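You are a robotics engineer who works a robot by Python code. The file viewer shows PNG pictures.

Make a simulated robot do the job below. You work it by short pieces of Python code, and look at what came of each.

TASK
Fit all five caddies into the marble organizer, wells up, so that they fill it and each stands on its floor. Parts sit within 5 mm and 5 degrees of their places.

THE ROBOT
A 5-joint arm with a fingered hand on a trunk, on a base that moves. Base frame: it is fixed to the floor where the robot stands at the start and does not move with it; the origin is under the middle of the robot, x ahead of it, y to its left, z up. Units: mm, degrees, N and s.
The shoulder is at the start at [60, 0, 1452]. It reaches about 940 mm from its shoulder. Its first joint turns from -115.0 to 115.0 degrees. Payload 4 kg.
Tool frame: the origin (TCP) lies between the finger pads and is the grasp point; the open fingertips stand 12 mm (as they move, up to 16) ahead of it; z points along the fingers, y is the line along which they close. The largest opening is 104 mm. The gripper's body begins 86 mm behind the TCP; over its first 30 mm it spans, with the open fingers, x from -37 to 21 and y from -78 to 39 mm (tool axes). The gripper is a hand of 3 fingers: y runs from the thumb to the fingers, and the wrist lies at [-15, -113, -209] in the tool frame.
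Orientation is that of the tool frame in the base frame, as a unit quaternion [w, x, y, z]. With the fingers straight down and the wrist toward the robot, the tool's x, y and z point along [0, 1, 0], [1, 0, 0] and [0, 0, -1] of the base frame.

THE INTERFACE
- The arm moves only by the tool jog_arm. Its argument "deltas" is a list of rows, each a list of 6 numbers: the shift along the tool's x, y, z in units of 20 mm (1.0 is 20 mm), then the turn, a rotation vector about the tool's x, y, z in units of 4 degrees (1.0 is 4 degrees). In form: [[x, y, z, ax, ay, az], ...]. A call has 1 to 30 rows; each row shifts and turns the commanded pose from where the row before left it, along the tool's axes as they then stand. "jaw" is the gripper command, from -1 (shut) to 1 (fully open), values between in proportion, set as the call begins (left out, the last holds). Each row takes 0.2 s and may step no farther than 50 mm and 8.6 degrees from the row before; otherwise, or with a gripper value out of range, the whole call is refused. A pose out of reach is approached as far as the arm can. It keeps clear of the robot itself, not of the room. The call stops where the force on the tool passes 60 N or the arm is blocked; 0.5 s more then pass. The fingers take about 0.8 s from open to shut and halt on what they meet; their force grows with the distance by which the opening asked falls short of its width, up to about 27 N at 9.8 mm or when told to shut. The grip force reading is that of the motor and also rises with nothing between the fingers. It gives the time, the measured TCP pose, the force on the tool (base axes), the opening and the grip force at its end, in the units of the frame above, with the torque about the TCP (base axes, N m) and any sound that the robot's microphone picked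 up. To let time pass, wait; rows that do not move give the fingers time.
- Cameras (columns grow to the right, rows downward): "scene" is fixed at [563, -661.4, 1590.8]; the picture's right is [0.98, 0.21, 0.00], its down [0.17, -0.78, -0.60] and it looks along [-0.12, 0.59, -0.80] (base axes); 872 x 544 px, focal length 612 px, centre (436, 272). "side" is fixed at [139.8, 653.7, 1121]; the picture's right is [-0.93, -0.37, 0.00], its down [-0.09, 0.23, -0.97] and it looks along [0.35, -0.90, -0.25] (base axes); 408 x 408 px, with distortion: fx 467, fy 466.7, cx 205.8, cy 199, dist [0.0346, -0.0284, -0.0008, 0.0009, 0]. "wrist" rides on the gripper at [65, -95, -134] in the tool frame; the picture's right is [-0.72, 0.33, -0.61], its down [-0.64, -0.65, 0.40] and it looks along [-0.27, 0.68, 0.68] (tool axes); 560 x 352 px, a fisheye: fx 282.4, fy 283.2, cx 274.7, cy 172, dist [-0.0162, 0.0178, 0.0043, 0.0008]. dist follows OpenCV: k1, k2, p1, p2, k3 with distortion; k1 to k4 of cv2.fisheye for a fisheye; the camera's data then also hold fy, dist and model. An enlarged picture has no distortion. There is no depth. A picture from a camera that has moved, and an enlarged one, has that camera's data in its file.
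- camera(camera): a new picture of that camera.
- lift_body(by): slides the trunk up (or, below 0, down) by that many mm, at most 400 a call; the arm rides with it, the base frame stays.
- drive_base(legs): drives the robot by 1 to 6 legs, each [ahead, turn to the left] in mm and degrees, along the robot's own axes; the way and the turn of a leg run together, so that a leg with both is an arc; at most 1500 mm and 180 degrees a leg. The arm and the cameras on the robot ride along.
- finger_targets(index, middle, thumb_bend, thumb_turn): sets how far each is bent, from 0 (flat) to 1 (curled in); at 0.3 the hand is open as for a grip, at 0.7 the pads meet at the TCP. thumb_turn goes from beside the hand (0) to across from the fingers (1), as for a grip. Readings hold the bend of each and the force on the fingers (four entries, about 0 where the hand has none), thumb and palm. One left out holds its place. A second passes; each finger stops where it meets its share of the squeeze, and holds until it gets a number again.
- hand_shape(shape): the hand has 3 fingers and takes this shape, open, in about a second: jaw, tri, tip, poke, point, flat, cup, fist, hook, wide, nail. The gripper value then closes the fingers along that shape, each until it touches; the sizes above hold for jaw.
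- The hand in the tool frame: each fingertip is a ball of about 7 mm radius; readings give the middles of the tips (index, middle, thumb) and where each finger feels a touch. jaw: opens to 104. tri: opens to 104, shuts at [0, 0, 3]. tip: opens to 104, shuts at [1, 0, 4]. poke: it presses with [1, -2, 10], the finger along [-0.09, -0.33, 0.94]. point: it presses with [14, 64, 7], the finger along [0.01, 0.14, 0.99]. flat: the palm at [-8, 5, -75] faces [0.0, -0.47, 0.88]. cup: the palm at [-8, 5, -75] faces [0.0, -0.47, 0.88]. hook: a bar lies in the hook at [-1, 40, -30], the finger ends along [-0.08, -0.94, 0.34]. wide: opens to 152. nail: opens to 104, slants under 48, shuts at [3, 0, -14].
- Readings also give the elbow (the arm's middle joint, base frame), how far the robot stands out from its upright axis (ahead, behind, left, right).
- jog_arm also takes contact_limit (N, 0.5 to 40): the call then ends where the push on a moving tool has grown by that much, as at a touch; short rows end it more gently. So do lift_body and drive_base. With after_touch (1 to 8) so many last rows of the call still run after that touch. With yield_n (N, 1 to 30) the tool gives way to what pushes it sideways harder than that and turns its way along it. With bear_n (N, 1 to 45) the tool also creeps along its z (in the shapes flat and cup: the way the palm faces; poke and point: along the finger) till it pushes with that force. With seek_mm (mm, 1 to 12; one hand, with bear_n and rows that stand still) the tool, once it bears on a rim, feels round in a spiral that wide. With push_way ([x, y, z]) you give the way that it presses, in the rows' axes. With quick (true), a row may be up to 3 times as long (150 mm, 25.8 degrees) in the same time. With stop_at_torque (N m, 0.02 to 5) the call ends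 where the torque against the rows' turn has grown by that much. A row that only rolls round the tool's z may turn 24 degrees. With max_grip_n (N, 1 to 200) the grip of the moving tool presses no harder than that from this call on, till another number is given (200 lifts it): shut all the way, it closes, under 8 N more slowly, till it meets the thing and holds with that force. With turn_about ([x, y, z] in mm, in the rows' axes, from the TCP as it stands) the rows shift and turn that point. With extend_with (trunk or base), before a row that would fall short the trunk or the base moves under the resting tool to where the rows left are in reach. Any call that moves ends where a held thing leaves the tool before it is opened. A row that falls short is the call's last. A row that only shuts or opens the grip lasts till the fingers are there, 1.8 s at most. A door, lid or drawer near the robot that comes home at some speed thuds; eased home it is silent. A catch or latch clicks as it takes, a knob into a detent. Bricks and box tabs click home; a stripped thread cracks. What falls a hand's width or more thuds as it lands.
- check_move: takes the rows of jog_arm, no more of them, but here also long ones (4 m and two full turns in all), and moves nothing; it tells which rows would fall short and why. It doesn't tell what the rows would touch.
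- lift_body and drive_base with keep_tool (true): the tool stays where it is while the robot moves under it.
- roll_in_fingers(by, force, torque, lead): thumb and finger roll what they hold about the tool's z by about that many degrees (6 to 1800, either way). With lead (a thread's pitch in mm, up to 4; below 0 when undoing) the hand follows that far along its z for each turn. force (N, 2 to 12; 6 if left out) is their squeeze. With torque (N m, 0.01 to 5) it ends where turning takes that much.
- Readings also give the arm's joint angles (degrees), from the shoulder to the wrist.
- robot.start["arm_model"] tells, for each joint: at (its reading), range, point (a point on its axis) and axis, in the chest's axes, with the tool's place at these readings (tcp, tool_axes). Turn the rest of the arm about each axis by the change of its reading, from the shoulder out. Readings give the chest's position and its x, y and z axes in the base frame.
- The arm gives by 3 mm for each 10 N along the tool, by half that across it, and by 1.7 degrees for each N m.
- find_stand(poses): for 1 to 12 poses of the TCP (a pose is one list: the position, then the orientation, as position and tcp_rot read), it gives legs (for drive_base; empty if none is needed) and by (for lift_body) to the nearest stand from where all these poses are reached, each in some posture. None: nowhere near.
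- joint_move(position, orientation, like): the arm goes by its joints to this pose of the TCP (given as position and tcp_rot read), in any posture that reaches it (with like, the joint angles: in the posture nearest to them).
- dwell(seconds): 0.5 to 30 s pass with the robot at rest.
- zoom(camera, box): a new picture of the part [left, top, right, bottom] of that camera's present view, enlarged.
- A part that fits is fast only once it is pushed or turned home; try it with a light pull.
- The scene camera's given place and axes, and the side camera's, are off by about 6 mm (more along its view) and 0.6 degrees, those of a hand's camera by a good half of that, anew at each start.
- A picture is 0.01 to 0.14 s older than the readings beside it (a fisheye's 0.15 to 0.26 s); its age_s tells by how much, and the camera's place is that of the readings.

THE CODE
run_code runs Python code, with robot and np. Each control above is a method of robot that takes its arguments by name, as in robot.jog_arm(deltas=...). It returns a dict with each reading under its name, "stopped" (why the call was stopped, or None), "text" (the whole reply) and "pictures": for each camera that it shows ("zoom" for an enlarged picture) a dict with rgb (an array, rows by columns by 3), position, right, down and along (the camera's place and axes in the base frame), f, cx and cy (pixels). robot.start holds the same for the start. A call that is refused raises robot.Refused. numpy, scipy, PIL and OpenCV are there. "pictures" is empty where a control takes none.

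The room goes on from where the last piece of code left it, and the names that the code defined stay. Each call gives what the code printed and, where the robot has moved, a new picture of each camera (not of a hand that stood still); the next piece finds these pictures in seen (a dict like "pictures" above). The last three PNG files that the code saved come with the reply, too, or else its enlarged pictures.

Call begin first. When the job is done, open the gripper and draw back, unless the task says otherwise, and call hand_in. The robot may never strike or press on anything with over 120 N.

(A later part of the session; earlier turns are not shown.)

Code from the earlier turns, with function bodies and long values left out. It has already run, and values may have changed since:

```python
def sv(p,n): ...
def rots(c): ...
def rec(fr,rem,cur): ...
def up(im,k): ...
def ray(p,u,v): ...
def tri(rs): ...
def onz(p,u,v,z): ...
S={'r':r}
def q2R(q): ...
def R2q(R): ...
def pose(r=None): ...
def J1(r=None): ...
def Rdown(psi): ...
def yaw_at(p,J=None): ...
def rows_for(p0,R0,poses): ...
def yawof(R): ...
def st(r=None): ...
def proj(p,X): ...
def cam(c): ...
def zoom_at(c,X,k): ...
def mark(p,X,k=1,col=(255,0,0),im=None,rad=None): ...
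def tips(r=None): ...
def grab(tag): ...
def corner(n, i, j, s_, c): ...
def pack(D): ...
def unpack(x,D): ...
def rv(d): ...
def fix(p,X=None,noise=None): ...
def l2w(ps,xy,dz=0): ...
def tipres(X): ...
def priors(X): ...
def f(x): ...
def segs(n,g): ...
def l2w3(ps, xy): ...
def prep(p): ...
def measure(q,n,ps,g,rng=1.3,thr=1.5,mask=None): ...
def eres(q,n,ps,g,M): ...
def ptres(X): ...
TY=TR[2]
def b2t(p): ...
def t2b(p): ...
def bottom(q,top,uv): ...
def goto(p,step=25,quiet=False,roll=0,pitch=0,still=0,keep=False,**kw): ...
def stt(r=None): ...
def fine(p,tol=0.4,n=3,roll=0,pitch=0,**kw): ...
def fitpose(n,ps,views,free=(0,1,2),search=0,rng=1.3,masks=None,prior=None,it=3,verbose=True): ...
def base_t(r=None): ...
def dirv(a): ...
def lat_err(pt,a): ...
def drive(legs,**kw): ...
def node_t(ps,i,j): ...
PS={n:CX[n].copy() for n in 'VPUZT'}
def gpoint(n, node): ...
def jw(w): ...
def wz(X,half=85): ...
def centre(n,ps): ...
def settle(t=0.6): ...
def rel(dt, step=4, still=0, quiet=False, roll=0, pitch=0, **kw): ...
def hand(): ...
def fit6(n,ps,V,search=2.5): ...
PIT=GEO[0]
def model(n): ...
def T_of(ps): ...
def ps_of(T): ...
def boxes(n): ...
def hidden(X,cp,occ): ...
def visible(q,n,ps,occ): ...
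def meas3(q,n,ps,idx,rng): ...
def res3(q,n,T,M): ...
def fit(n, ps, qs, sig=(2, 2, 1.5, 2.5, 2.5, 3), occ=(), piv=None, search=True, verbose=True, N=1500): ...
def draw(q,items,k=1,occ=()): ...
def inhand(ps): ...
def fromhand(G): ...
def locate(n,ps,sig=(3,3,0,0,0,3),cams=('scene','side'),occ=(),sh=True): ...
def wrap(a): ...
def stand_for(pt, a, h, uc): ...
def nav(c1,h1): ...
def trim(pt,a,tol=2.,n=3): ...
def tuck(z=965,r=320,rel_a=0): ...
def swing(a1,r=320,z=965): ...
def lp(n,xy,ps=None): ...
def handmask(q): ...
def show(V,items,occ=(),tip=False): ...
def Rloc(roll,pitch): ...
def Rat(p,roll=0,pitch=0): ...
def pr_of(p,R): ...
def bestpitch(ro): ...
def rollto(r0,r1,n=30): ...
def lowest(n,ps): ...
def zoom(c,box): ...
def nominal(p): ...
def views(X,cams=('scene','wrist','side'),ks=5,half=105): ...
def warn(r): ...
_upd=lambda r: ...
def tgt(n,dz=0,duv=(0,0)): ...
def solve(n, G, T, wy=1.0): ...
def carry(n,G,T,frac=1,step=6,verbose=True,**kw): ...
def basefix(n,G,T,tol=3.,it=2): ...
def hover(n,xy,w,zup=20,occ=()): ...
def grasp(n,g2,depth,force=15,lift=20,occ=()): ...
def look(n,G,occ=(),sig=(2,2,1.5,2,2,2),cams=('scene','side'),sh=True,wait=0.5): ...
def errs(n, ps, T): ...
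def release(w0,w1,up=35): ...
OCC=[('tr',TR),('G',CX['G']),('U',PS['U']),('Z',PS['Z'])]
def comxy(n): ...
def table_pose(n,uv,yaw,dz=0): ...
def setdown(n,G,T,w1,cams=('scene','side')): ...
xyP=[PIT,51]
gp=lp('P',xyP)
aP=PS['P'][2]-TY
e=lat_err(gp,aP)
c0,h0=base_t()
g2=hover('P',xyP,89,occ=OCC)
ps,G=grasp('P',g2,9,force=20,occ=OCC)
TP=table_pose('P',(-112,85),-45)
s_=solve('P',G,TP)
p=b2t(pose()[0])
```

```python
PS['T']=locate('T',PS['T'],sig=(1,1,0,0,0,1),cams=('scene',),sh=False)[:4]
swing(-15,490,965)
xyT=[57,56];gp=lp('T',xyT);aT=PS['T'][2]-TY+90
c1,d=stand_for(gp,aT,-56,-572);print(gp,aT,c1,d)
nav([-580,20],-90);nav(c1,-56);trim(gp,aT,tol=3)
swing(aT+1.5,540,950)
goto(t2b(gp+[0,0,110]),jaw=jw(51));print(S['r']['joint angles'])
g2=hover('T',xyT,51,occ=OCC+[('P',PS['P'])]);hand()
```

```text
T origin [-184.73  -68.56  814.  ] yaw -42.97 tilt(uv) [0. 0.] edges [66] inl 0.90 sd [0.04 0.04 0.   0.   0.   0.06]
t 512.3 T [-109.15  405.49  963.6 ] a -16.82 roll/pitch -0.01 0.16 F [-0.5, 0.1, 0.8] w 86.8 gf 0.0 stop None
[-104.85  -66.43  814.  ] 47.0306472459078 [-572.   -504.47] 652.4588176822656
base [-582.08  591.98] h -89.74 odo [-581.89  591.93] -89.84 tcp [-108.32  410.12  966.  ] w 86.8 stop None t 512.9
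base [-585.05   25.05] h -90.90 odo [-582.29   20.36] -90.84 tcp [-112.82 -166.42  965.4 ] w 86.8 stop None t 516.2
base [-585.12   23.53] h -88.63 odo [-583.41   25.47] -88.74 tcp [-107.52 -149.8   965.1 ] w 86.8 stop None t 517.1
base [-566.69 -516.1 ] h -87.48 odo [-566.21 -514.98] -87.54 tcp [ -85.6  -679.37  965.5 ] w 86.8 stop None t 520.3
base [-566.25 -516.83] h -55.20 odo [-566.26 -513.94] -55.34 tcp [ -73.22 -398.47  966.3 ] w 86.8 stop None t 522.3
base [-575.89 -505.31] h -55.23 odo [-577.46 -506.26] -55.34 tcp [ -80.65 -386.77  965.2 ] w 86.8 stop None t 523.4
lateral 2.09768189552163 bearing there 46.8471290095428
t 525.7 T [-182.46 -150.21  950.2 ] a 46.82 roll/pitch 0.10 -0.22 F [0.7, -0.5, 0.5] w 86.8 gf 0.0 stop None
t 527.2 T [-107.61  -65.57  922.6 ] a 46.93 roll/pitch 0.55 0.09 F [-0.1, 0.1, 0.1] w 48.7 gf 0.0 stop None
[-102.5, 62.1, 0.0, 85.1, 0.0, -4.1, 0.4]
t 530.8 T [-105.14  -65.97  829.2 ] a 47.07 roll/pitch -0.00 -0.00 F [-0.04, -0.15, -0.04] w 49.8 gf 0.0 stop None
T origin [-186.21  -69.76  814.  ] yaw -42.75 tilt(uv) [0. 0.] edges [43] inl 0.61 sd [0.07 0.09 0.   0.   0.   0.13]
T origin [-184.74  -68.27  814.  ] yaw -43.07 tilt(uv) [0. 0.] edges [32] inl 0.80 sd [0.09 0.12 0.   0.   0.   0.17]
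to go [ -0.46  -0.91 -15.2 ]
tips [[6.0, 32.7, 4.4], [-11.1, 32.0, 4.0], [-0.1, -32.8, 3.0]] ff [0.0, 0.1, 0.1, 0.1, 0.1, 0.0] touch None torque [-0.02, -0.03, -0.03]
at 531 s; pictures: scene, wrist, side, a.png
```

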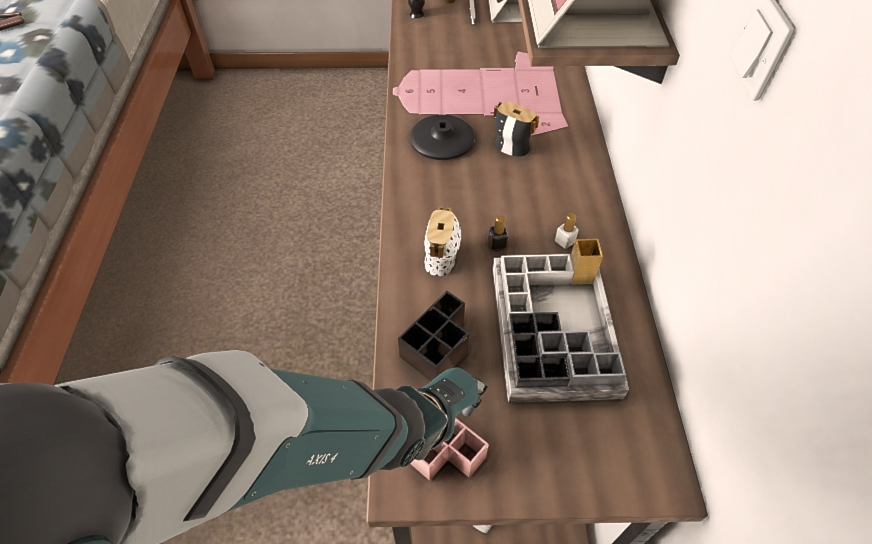

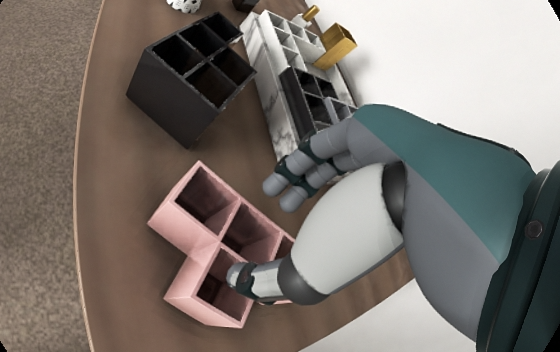

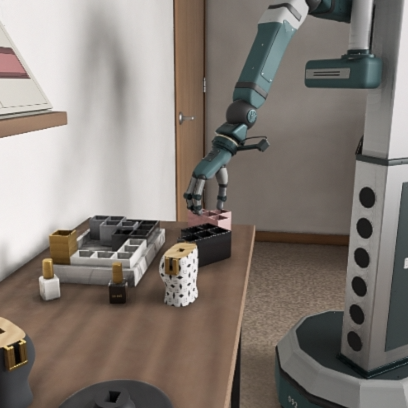

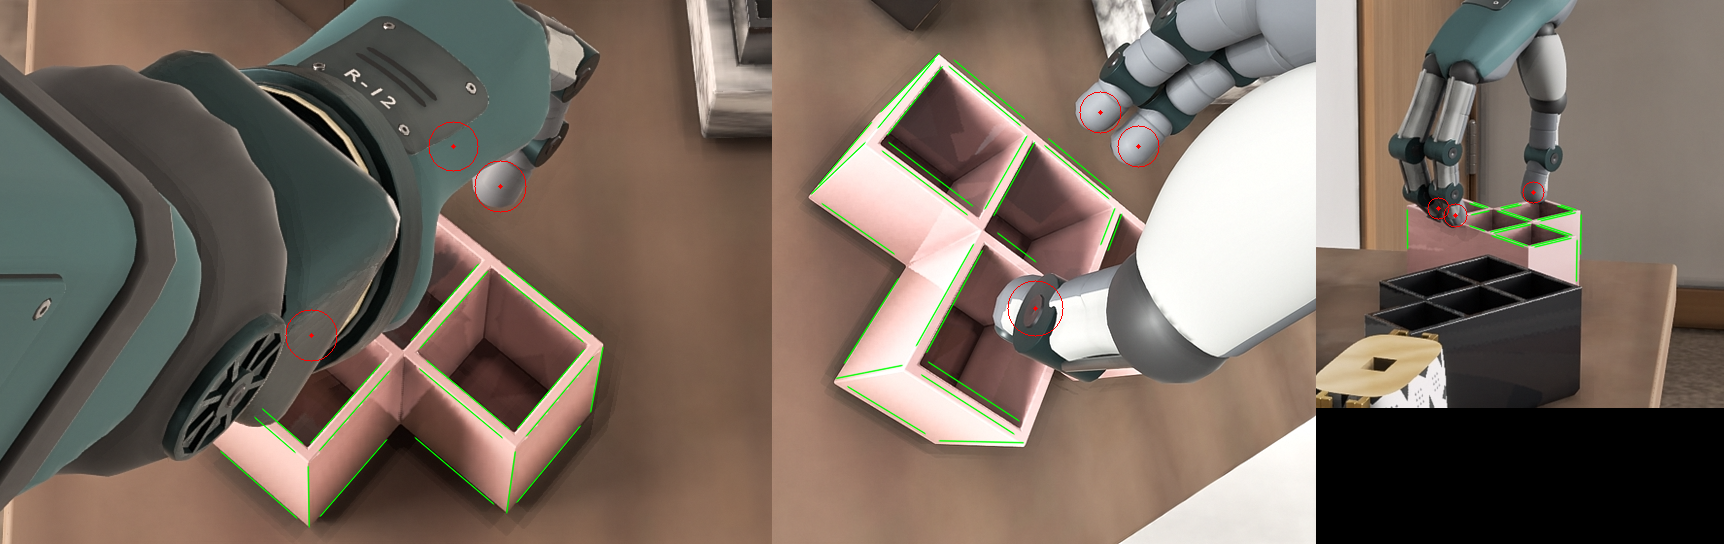

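```python
ps,G=grasp('T',g2,9,force=18,occ=OCC+[('P',PS['P'])])
```

```text
t 534.3 T [-105.36  -65.6   805.7 ] a 46.93 roll/pitch 0.00 0.00 F [0.25, 0.17, 0.41] w 49.8 gf 0.1 stop None
t 538.1 T [-105.38  -65.7   805.7 ] a 46.93 roll/pitch 0.00 0.00 F [0.02, 0.18, -0.11] w 33.7 gf 18.5 stop None
tips [[5.6, 23.6, 3.9], [-11.2, 23.6, 3.7], [0.1, -25.3, 2.7]] ff [10.2, 6.1, 0.0, 0.0, 16.4, 0.0] touch [[5.7, 19.3, 3.3], [-11.5, 18.3, 4.0], [0.3, -19.3, 2.8]] torque [0.0, -0.01, -0.01]
t 539.8 T [-104.91  -67.15  827.1 ] a 46.93 roll/pitch -0.00 -0.00 F [0.9, -0.3, -0.4] w 33.6 gf 18.4 stop None
T origin [-184.87  -68.04  834.59] yaw -43.49 tilt(uv) [0.89 0.59] edges [27, 6] inl 0.87 sd [0.09 0.45 1.23 0.37 0.2  0.14]
tips [[5.6, 23.6, 3.9], [-11.2, 23.6, 3.7], [0.1, -25.3, 2.7]] ff [10.2, 6.1, 0.0, 0.1, 16.3, 0.0] touch [[6.3, 19.4, 4.3], [-10.6, 18.9, 4.4], [0.0, -19.4, 3.2]] torque [-0.02, -0.02, -0.02]
in hand [ 57.81 -55.24  -7.69] (np.float64(778.6836178114728), np.float64(779.7606493223138), np.float64(780.9158454500692))
at 540 s; pictures: scene, wrist, side, a.png
```

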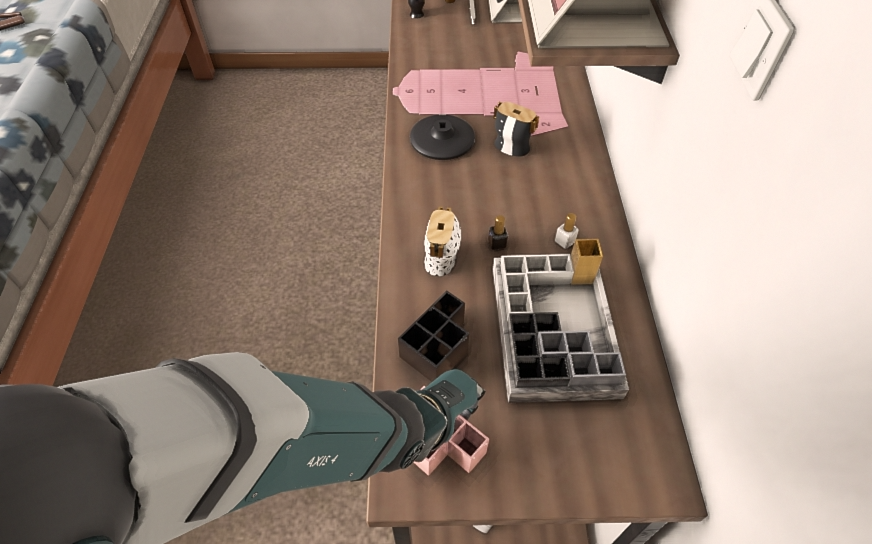

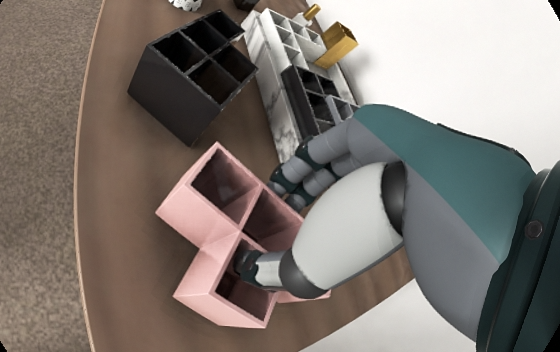

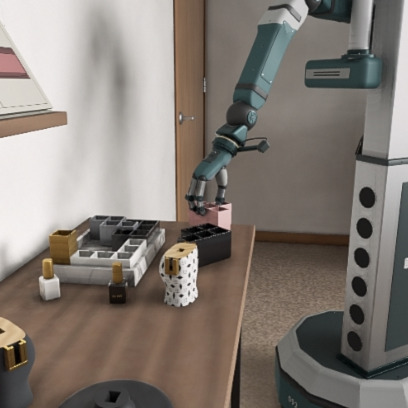

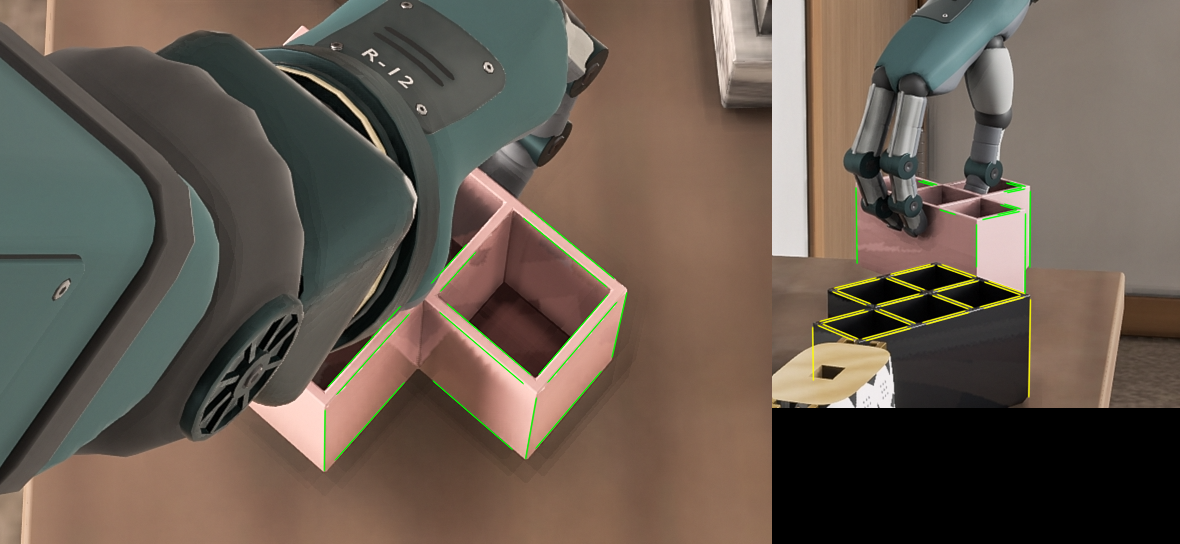

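```python
def views(X,cams=('scene','wrist','side'),ks=5,half=105):
    out={}
    for c_ in cams:
        v=nominal(wz(X,half)) if c_=='wrist' else zoom_at(c_,X,ks if c_=='scene' else 5)
        q=dict(fix(v),fixed=True);q['mask']=handmask(q);out[c_]=q
    return out
rel([0,0,65],step=10);rel([0,0,55],step=15);S['rp']=pr_of(*pose())
swing(32,520,947)
DT=(0.2,0.5);s_=solve('T',G,tgt('T',0,DT));c1,d=stand_for(s_['pex'],s_['a'],-90,-575);print(c1,d,s_['a'])
nav(c1,-90);hand()
basefix('T',G,tgt('T',0,DT),tol=6)
carry('T',G,tgt('T',120,DT),step=12);carry('T',G,tgt('T',68,DT),step=8,still=2)
ps,G=look('T',G,OCC,sig=(2.5,2.5,1.5,3,3,2));errs('T',ps,tgt('T',0,DT));hand()
print(solve('T',G,tgt('T',0,DT)))
```

```text
t 542.1 T [-105.45  -67.23  892.3 ] a 46.93 roll/pitch 0.05 -0.11 F [-0.5, -0.2, -0.9] w 33.5 gf 17.6 stop None
t 543.3 T [-104.64  -67.32  947.3 ] a 46.93 roll/pitch 0.05 -0.11 F [0.4, -0.1, -0.7] w 33.5 gf 17.7 stop None
t 545.1 T [ -97.7  -278.42  947.9 ] a 30.57 roll/pitch -0.00 0.00 F [0.9, -0.3, -1.1] w 33.9 gf 17.9 stop None
[-575.    151.82] 706.7569288127464 -0.9647679832131537
base [-574.57 -506.25] h -90.06 odo [-573.6  -506.07] -89.84 tcp [ -54.21 -591.41  947.2 ] w 34.1 stop None t 547.2
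base [-572.48  155.19] h -90.09 odo [-571.88  151.75] -89.94 tcp [-54.09  67.84 947.  ] w 34.1 stop None t 550.8
tips [[5.8, 22.8, 3.8], [-10.2, 23.8, 2.4], [0.1, -25.1, 3.1]] ff [9.9, 6.4, 0.0, 0.0, 16.2, 0.0] touch [[5.5, 18.9, 4.1], [-10.0, 18.5, 2.9], [0.4, -19.6, 3.0]] torque [-0.02, 0.0, -0.02]
lat 2.3331817279374842 a -0.9647679832131537 rp [-1.74  0.23]
move [186.    27.33  -6.88] droll -1.64 dpitch 0.06 resid [-0.09 -0.02 -0.06] base lat 2.3
t 554.3 T [133.24  94.19 941.3 ] a 0.22 roll/pitch -1.73 0.20 F [-0.2, -0.7, -1.2] w 33.9 gf 17.5 stop None
move [ -1.32   0.96 -53.18] droll -0.12 dpitch 0.04 resid [-0.07 -0.01 -0.04] base lat 1.8
t 556.5 T [129.03  96.76 885.3 ] a 0.63 roll/pitch -1.85 0.29 F [-0.07, -0.33, -1.19] w 33.9 gf 18.4 stop None
T origin [ 73.22 153.08 893.13] yaw -89.38 tilt(uv) [-0.77  0.06] edges [35, 22] inl 0.71 sd [0.06 0.12 0.12 0.14 0.12 0.11]
   bottom err u -3.1 -1.9  v -0.3 0.5  z 839.1 840.6
tips [[5.8, 22.8, 3.8], [-10.3, 23.8, 5.0], [0.1, -24.6, 3.4]] ff [10.0, 5.8, 0.1, 0.0, 16.0, 0.0] touch [[5.4, 19.5, 3.6], [-10.7, 18.9, 4.0], [0.2, -20.2, 3.0]] torque [0.0, -0.01, -0.03]
{'p': array([ 703.86, -125.94,  818.57]), 'roll': np.float64(-1.0838775888387022), 'pitch': np.float64(0.23685316084149816), 'err': array([-0.31, -0.07, -0.21]), 'a': np.float64(-0.4306282247376654), 'lat': np.float64(8.238757523111934), 'pex': array([131.4 ,  95.96, 818.57]), 'rp': array([-0.56,  0.24])}
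at 557 s; pictures: scene, wrist, side, a.png
```

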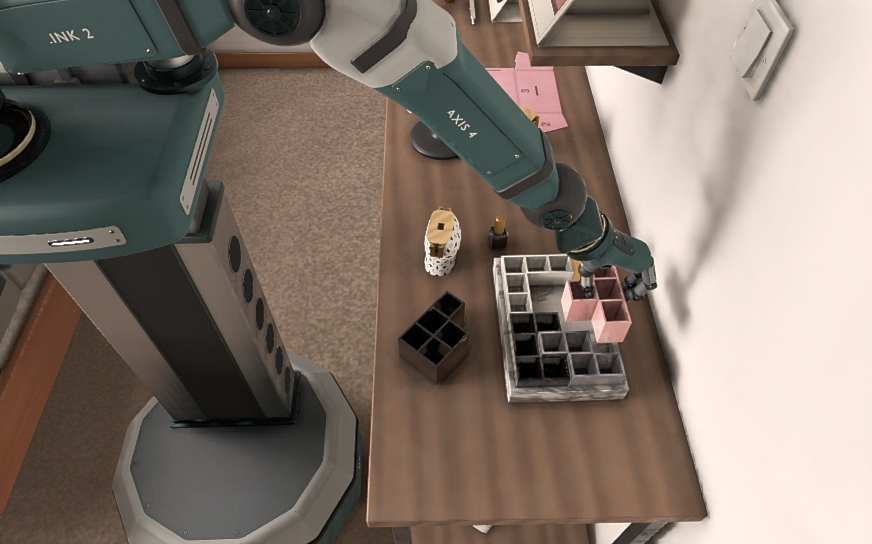

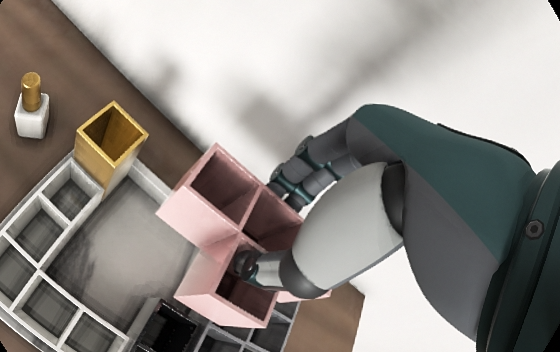

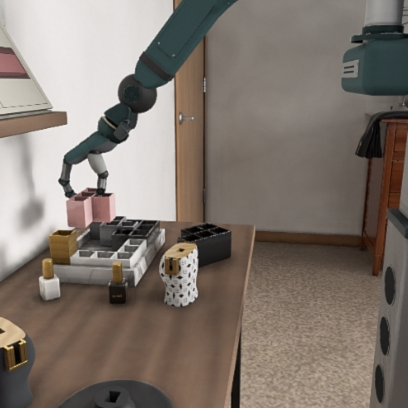

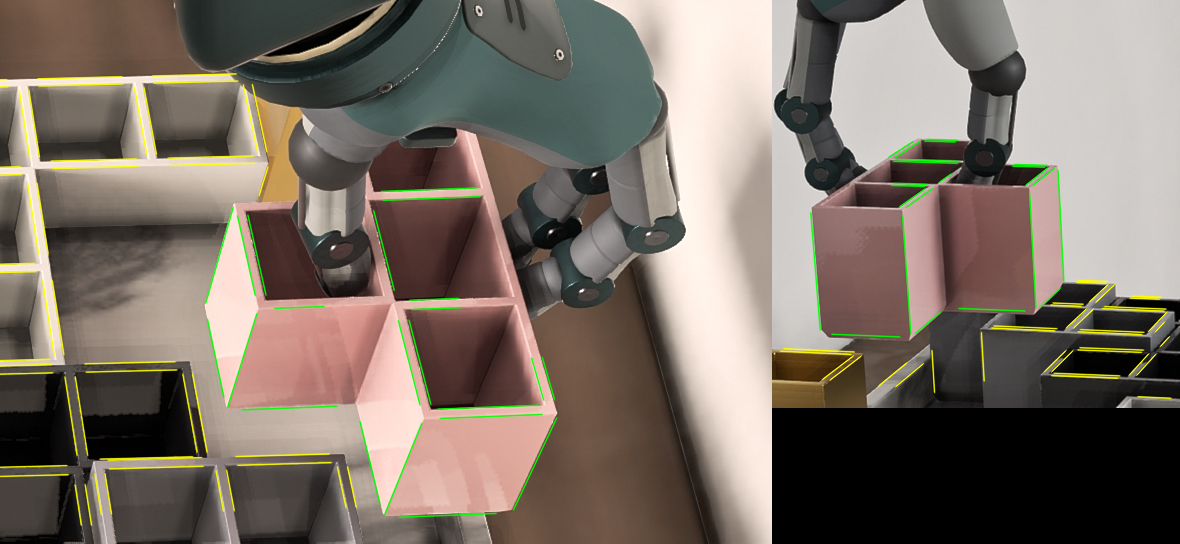

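```python
carry('T',G,tgt('T',55,(2,1.8)),step=2.5,still=2)
ps,G=look('T',G,OCC,sig=(1.5,1.5,1.5,1.5,1.5,1.5),sh=False);errs('T',ps,tgt('T',0,DT))
r=carry('T',G,tgt('T',25,(1.2,1.5)),step=2,contact_limit=2.5,still=2)
ps,G=look('T',G,OCC,sig=(1.5,1.5,1.5,1.5,1.5,1.5));E=errs('T',ps,tgt('T',0,DT));hand()
```

```text
move [  4.25   0.52 -11.83] droll 0.85 dpitch -0.05 resid [-0.26 -0.06 -0.18] base lat 6.9
t 558.6 T [134.65  97.45 875.2 ] a 0.06 roll/pitch -1.19 0.16 F [-0.15, -0.04, -1.08] w 33.9 gf 18.1 stop None
T origin [ 79.18 154.36 882.69] yaw -89.94 tilt(uv) [-0.35  0.05] edges [35, 21] inl 0.76 sd [0.06 0.12 0.11 0.14 0.11 0.11]
   bottom err u 2.9 3.0  v 1.4 1.5  z 828.6 829.3
move [ -1.96  -0.55 -30.99] droll 0.07 dpitch -0.04 resid [-0.3  -0.07 -0.21] base lat 8.1
t 562.9 T [133.61  96.16 843.6 ] a 0.06 roll/pitch -1.07 0.07 F [0.07, 0.57, -1.43] w 33.9 gf 18.2 stop None
T origin [ 77.78 153.49 853.03] yaw -90.03 tilt(uv) [-0.39  0.  ] edges [28, 18] inl 0.77 sd [0.07 0.11 0.11 0.15 0.13 0.12]
   bottom err u 1.4 1.5  v 0.4 0.5  z 799.0 799.8
tips [[5.8, 22.8, 3.8], [-10.3, 23.8, 5.0], [0.1, -24.6, 3.4]] ff [10.1, 5.8, 0.0, 0.1, 16.1, 0.1] touch [[6.5, 18.9, 4.5], [-10.8, 18.2, 4.9], [0.9, -20.3, 2.8]] torque [-0.03, -0.01, 0.02]
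at 563 s; pictures: scene, wrist, side, a.png
```

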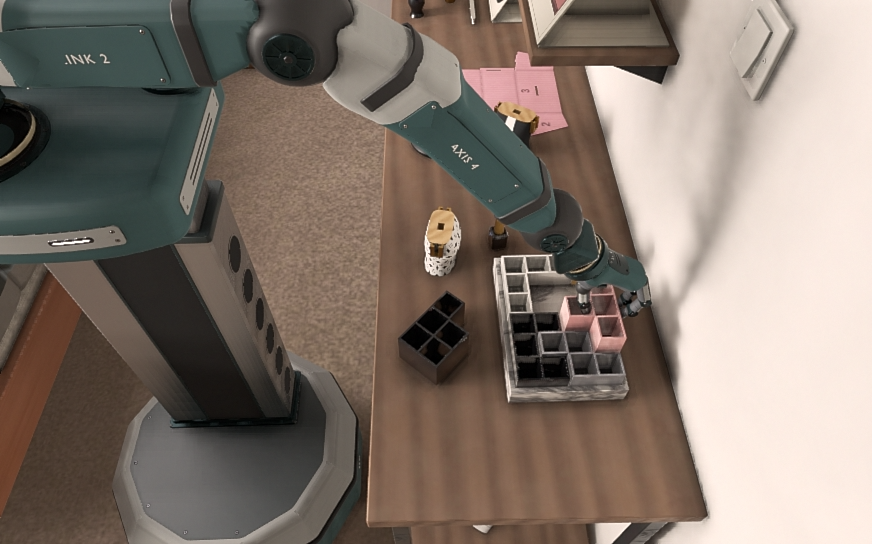

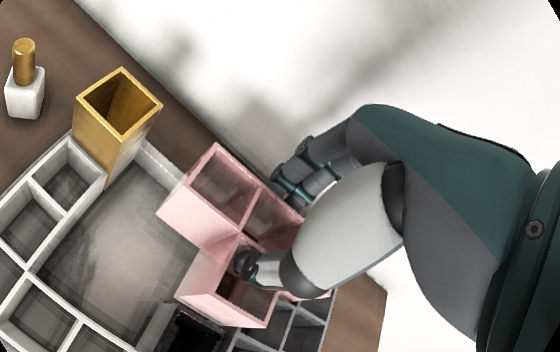

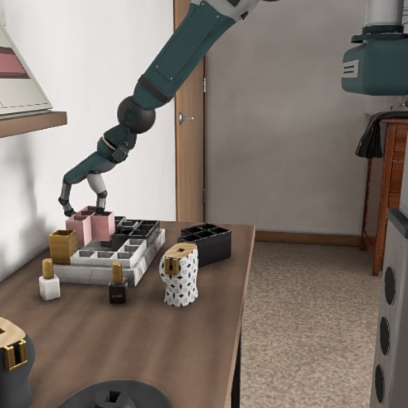

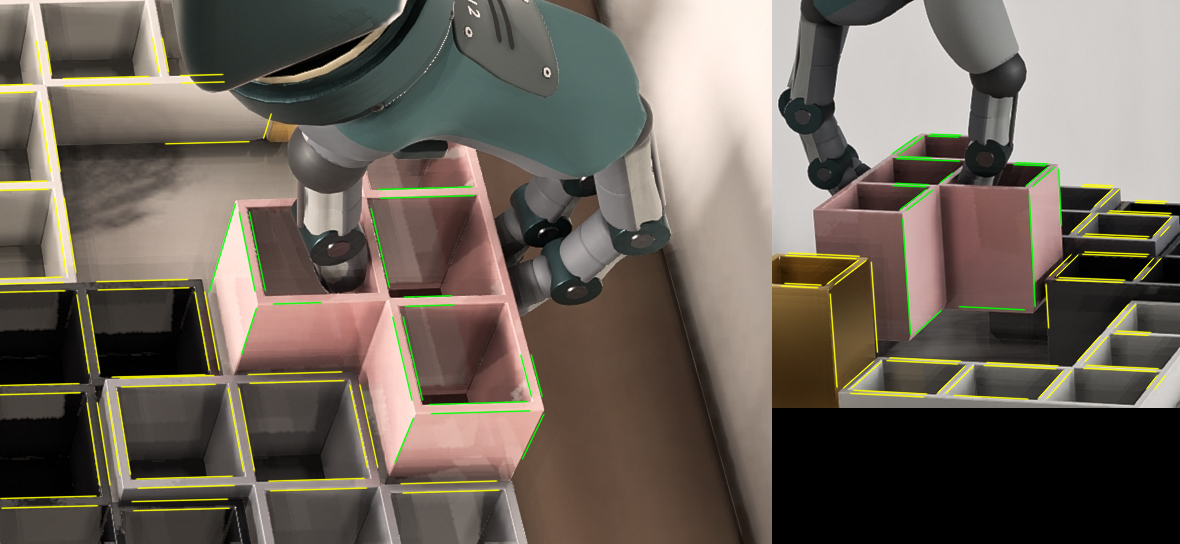

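```python
rel([-1.8,-0.5,-2],step=1,contact_limit=2.5,still=1)
r=rel([0,0,-22],step=1.3,contact_limit=2.5,still=2)
ps,G=look('T',G,OCC,sig=(1.2,1.2,1.5,1,1,1));E=errs('T',ps,tgt('T'));hand()
```

```text
t 564.6 T [131.15  94.08 841.8 ] a 0.06 roll/pitch -1.34 0.09 F [0.1, -0.4, -1.4] w 33.9 gf 18.3 stop None
t 568.5 T [131.6   95.52 819.3 ] a 0.06 roll/pitch -1.34 0.09 F [-0.36, -0.19, -0.76] w 33.9 gf 17.9 stop None
T origin [ 75.5  151.75 827.9 ] yaw -90.14 tilt(uv) [-0.46 -0.04] edges [25, 17] inl 0.77 sd [0.11 0.13 0.14 0.18 0.21 0.14]
   bottom err u -0.8 -0.5  v -1.0 -0.8  z 773.9 774.9
tips [[5.8, 22.8, 3.8], [-10.3, 23.8, 5.0], [0.1, -24.6, 3.4]] ff [10.1, 5.9, 0.1, 0.1, 16.0, 0.1] touch [[5.8, 19.0, 4.6], [-11.2, 19.7, 3.9], [-0.1, -19.6, 2.7]] torque [0.0, 0.01, 0.0]
at 569 s; pictures: scene, wrist, side, a.png
```

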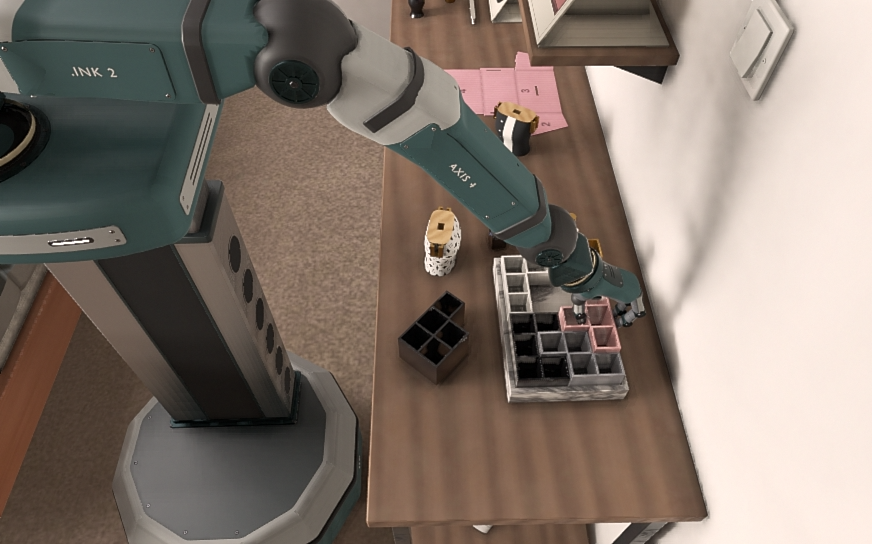

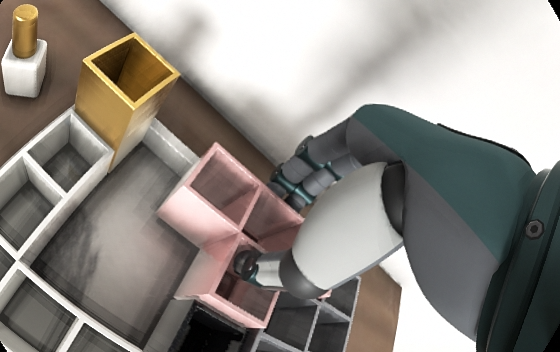

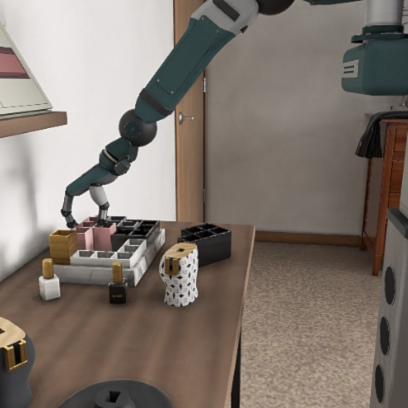

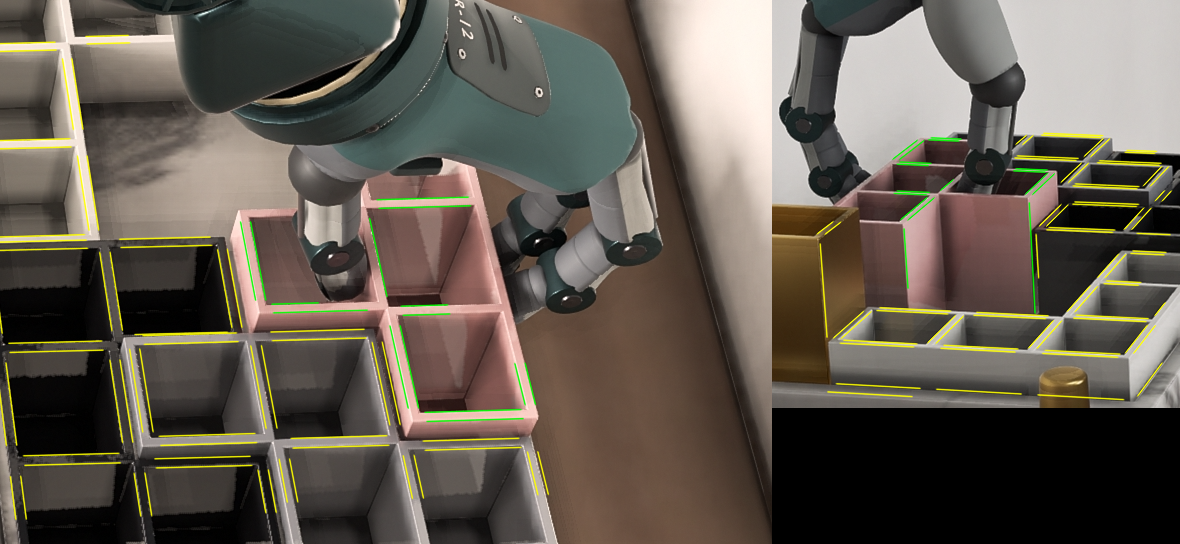

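```python
rel([1.8,-1.8,-0.5],step=.7,contact_limit=2.5,still=2)
rel([0,0,-2],step=.7,contact_limit=2.5,still=2)
ps,G=look('T',G,OCC,sig=(1.2,1.2,1.5,1,1,1),sh=False);E=errs('T',ps,tgt('T'));stt()
r=release(40,48)
if not r['stopped']:
    rel([-40,0,90],step=20);goto(t2b([-100,-20,960]));S['rp']=(0,0);settle()
    def survey(ns):
        out={}
        for n in ns:
            occ=OCC[:2]+[(m,PS[m]) for m in ns if m!=n]
            V=views(centre(n,tgt(n)),cams=('scene','side'))
            out[n]=fit(n,tgt(n),V,sig=(1.5,1.5,.8,.4,.4,.7),occ=occ,N=800);errs(n,out[n],tgt(n))
        PS.update(out)
        V=views(t2b([76,114,810]),cams=('scene',),ks=3);V['side']=dict(fix(zoom_at('side',t2b([76,114,800]),3)),fixed=True)
        al=OCC[:2]+[(m,PS[m]) for m in ns];show(V,[(m,p_,(0,255,0)) for m,p_ in al],al)
    PS['T']=tgt('T');survey('UZVT')
```

```text
t 570.4 T [134.4   93.49 820.7 ] a -0.35 roll/pitch -0.90 0.30 F [-2.11, 0.13, -1.54] w 33.9 gf 18.1 stop None
t 571.6 T [132.75  93.9  819.1 ] a -0.26 roll/pitch -1.17 0.32 F [-0.81, 0.39, -0.59] w 33.7 gf 18.2 stop None
T origin [ 76.23 150.91 827.25] yaw -90.58 tilt(uv) [0.09 0.15] edges [24, 13] inl 0.91 sd [0.14 0.12 0.13 0.15 0.18 0.16]
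   bottom err u -1.1 0.0  v -1.9 -1.2  z 772.9 773.2
t 572.1 T [132.75  93.9  819.  ] a -0.26 roll/pitch -1.17 0.32 F [-1.26, -0.43, -0.39] w 33.7 gf 18.3 stop None
t 574.4 T [133.87  93.83 818.6 ] a -0.35 roll/pitch -1.04 0.23 F [0.16, -0.11, 0.06] w 46.1 gf 0.0 stop None
t 577.2 T [133.63  93.68 853.  ] a -0.26 roll/pitch -1.05 0.23 F [-0.5, 1.0, -1.2] w 46.1 gf 0.0 stop None
t 578.6 T [ 92.03  93.66 943.1 ] a -0.35 roll/pitch -1.19 0.16 F [-0.7, -0.3, -0.6] w 46.2 gf 0.1 stop None
t 580.9 T [-100.65  -18.16  960.3 ] a -15.53 roll/pitch 0.14 -0.24 F [0.6, 0.4, -0.2] w 46.2 gf 0.0 stop None
U origin [ 74.62 112.97 814.25] yaw -180.09 tilt(uv) [-0.2   0.56] edges [65, 35] inl 0.82 sd [0.04 0.07 0.09 0.09 0.14 0.06]
   bottom err u -2.0 -1.9  v -1.3 -1.2  z 772.3 773.4
Z origin [ 36.37  -1.67 821.38] yaw 0.30 tilt(uv) [-0.13  0.1 ] edges [54, 20] inl 0.97 sd [0.05 0.08 0.1  0.14 0.11 0.09]
   bottom err u -2.1 -1.8  v -1.8 -1.2  z 773.1 773.3
V origin [113.66 114.95 808.28] yaw 89.90 tilt(uv) [-0.04  0.04] edges [66, 58] inl 0.85 sd [0.03 0.04 0.03 0.05 0.06 0.04]
   bottom err u -0.5 -0.3  v 0.8 1.0  z 772.2 772.4
T origin [ 76.41 151.08 826.81] yaw -90.67 tilt(uv) [-0.01 -0.08] edges [54, 24] inl 0.94 sd [0.04 0.08 0.09 0.08 0.11 0.06]
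   bottom err u -0.9 0.4  v -2.0 -1.1  z 772.8 772.9
at 581 s; pictures: scene, wrist, side, a.png
```

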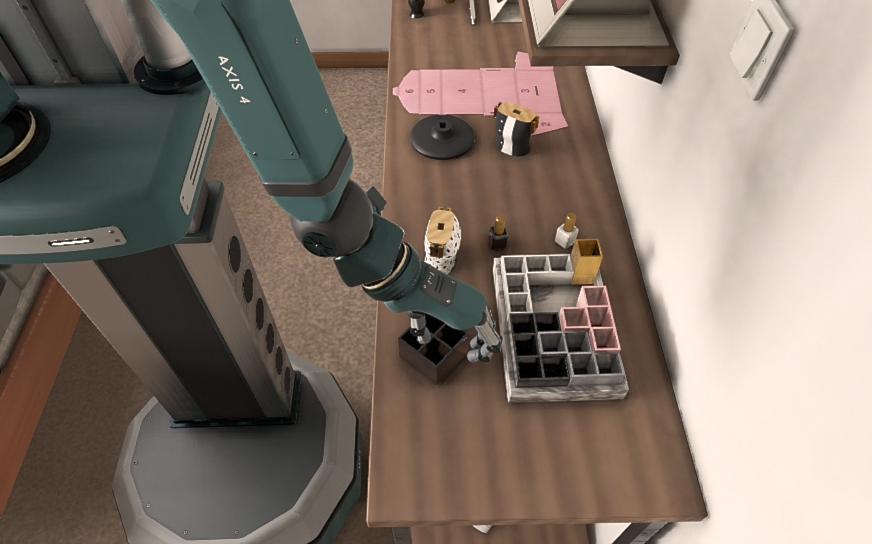

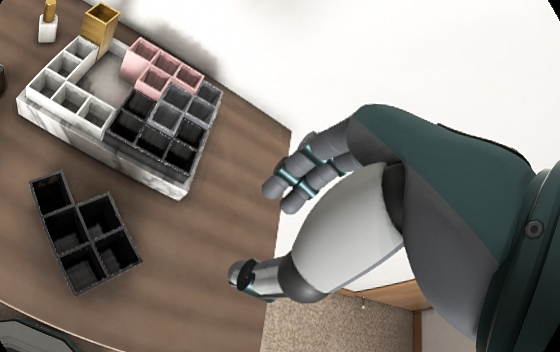

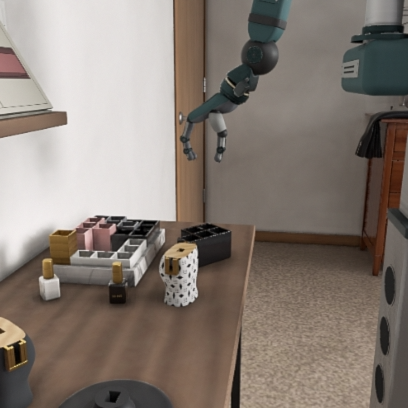

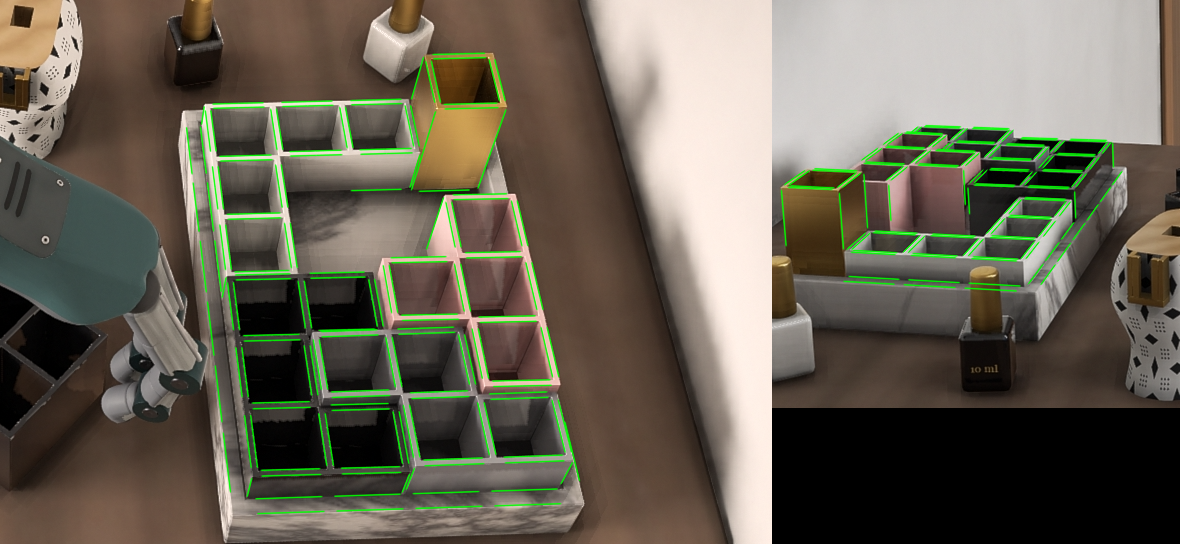

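```python
OCC=OCC[:2]+[(m,PS[m]) for m in 'UZVT']
xyP=[21.5,75];gp=lp('P',xyP);aP=PS['P'][2]-TY+90
c1,d=stand_for(gp,aP,-56,-575);print(gp,aP,c1,d)
nav(c1,-56);trim(gp,aP,tol=3)
swing(aP+1.5,540,955)
goto(t2b(gp+[0,0,110]),jaw=jw(89));print(S['r']['joint angles'])
g2=hover('P',xyP,89,occ=OCC);hand()
```

```text
[-104.26  112.14  820.  ] 47.71260073517678 [-575.   -341.39] 666.475685736591
base [-572.99 -356.64] h -89.71 odo [-573.35 -357.27] -89.44 tcp [ -97.75 -527.43  959.9 ] w 46.2 stop None t 584.5
base [-573.61 -357.1 ] h -55.67 odo [-573.06 -357.34] -55.54 tcp [ -83.28 -233.35  959.5 ] w 46.2 stop None t 586.6
base [-578.79 -349.66] h -55.72 odo [-574.09 -348.55] -55.64 tcp [ -89.67 -225.4   958.5 ] w 46.2 stop None t 587.4
lateral -2.828150878251691 bearing there 47.95269714588851
t 589.8 T [-197.07   11.08  954.5 ] a 48.02 roll/pitch 0.09 0.25 F [0.0, 0.5, 0.0] w 46.2 gf 0.0 stop None
t 591.5 T [-102.63  112.65  930.2 ] a 47.91 roll/pitch -0.18 -0.03 F [-0.2, -0.5, 0.0] w 89.3 gf 0.1 stop None
[-103.4, 63.6, 0.0, 79.7, 0.0, -0.3, -0.2]
t 594.9 T [-103.77  112.21  836.9 ] a 48.02 roll/pitch -0.18 -0.03 F [-0.17, 0.26, 0.07] w 89.3 gf 0.1 stop None
P origin [-171.43   70.16  820.  ] yaw -42.16 tilt(uv) [0. 0.] edges [38] inl 0.78 sd [0.07 0.05 0.   0.   0.   0.09]
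P origin [-170.68   71.09  820.  ] yaw -42.27 tilt(uv) [0. 0.] edges [52] inl 0.82 sd [0.04 0.04 0.   0.   0.   0.07]
to go [ -0.94  -0.48 -16.9 ]
tips [[6.2, 51.8, 4.4], [-10.6, 51.2, 4.2], [-0.1, -53.2, 2.6]] ff [0.0, 0.0, 0.0, 0.0, 0.1, 0.0] touch None torque [0.01, 0.0, -0.02]
at 595 s; pictures: scene, wrist, side, a.png
```

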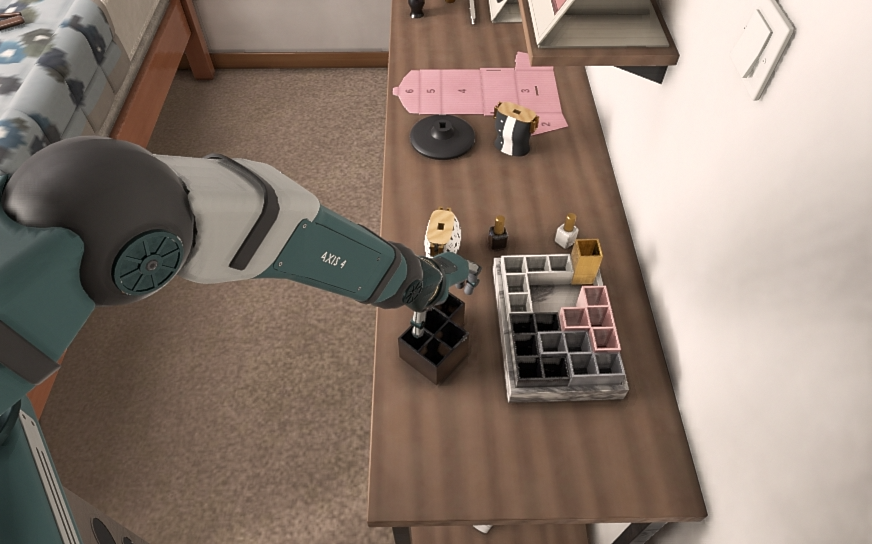

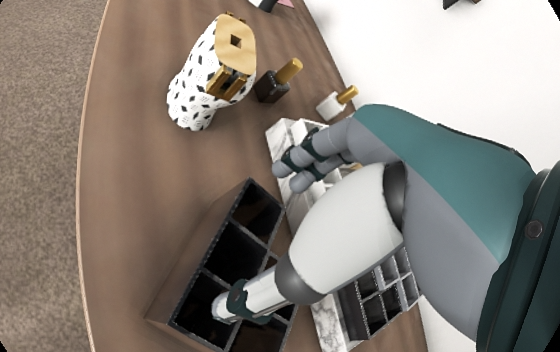

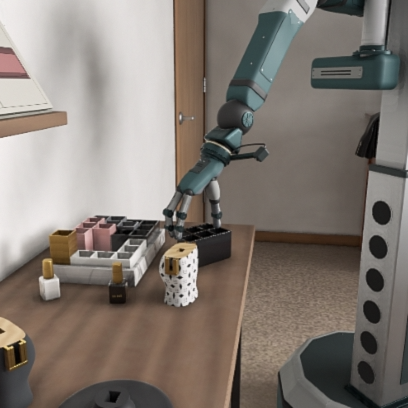

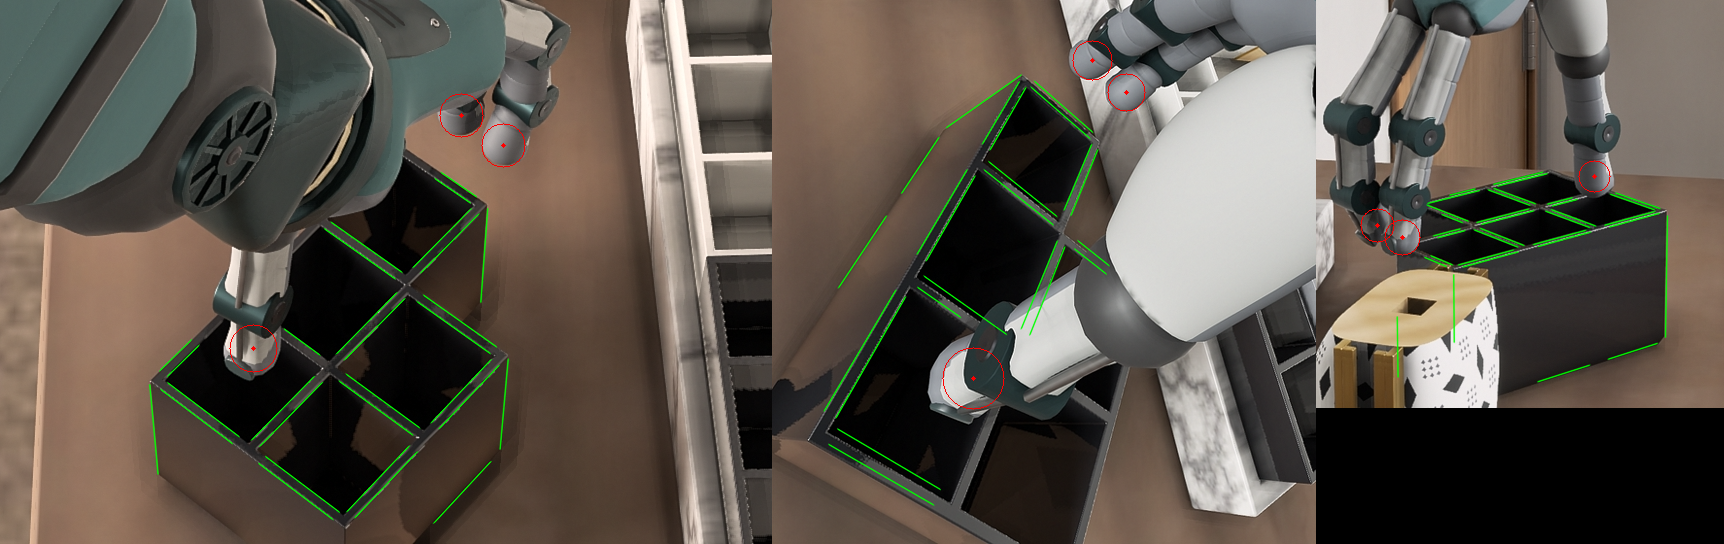

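```python
ps,G=grasp('P',g2,9.5,force=20,occ=OCC)
if ps is not None:
    settle(4);ps,G=look('P',G,OCC,sig=(2,2,1.5,3,3,2));hand();print(G[0],lowest('P',ps))
```

```text
t 598.9 T [-105.41  111.38  810.1 ] a 48.02 roll/pitch -0.18 -0.03 F [-0.04, -0.09, -0.13] w 89.3 gf 0.1 stop None
t 602.7 T [-105.29  111.45  810.2 ] a 48.02 roll/pitch -0.18 -0.03 F [-0.19, 0.23, 0.53] w 72.3 gf 19.9 stop None
tips [[6.0, 42.7, 3.2], [-11.0, 43.2, 4.1], [-0.1, -43.5, 2.7]] ff [12.1, 7.2, 0.0, 0.0, 19.3, 0.1] touch [[5.1, 37.3, 3.8], [-10.8, 38.3, 4.0], [-0.1, -38.8, 3.1]] torque [-0.03, 0.0, 0.0]
t 604.5 T [-106.72  111.08  829.9 ] a 48.02 roll/pitch 0.09 -0.22 F [-0.2, 0.2, -1.7] w 72.3 gf 20.1 stop None
P origin [-172.02   69.75  840.51] yaw -42.44 tilt(uv) [1.1  0.92] edges [46, 25] inl 0.73 sd [0.08 0.06 0.05 0.09 0.12 0.09]
tips [[6.0, 42.7, 3.2], [-11.0, 43.2, 4.1], [-0.1, -43.5, 2.7]] ff [12.1, 7.2, 0.0, 0.1, 19.4, 0.1] touch [[6.0, 38.0, 4.4], [-10.4, 37.8, 3.5], [-0.2, -39.5, 3.6]] torque [0.02, 0.01, -0.01]
in hand [ 20.94 -74.5  -10.88] (np.float64(778.6446259936308), np.float64(779.8421029486419), np.float64(780.9004951501751))
P origin [-172.     69.81  840.55] yaw -42.50 tilt(uv) [1.07 0.96] edges [44, 23] inl 0.78 sd [0.07 0.06 0.06 0.09 0.12 0.08]
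tips [[6.0, 42.7, 3.2], [-11.0, 43.2, 4.1], [-0.1, -43.5, 2.7]] ff [12.2, 7.2, 0.0, 0.0, 19.4, 0.0] touch [[5.8, 38.3, 3.7], [-11.1, 37.6, 4.3], [0.3, -38.3, 3.4]] torque [0.03, 0.03, 0.03]
[ 20.97 -74.43 -10.92] (np.float64(778.6728300862488), np.float64(779.8394557049824), np.float64(780.8534869401258))
at 610 s; pictures: scene, wrist, side, a.png
```

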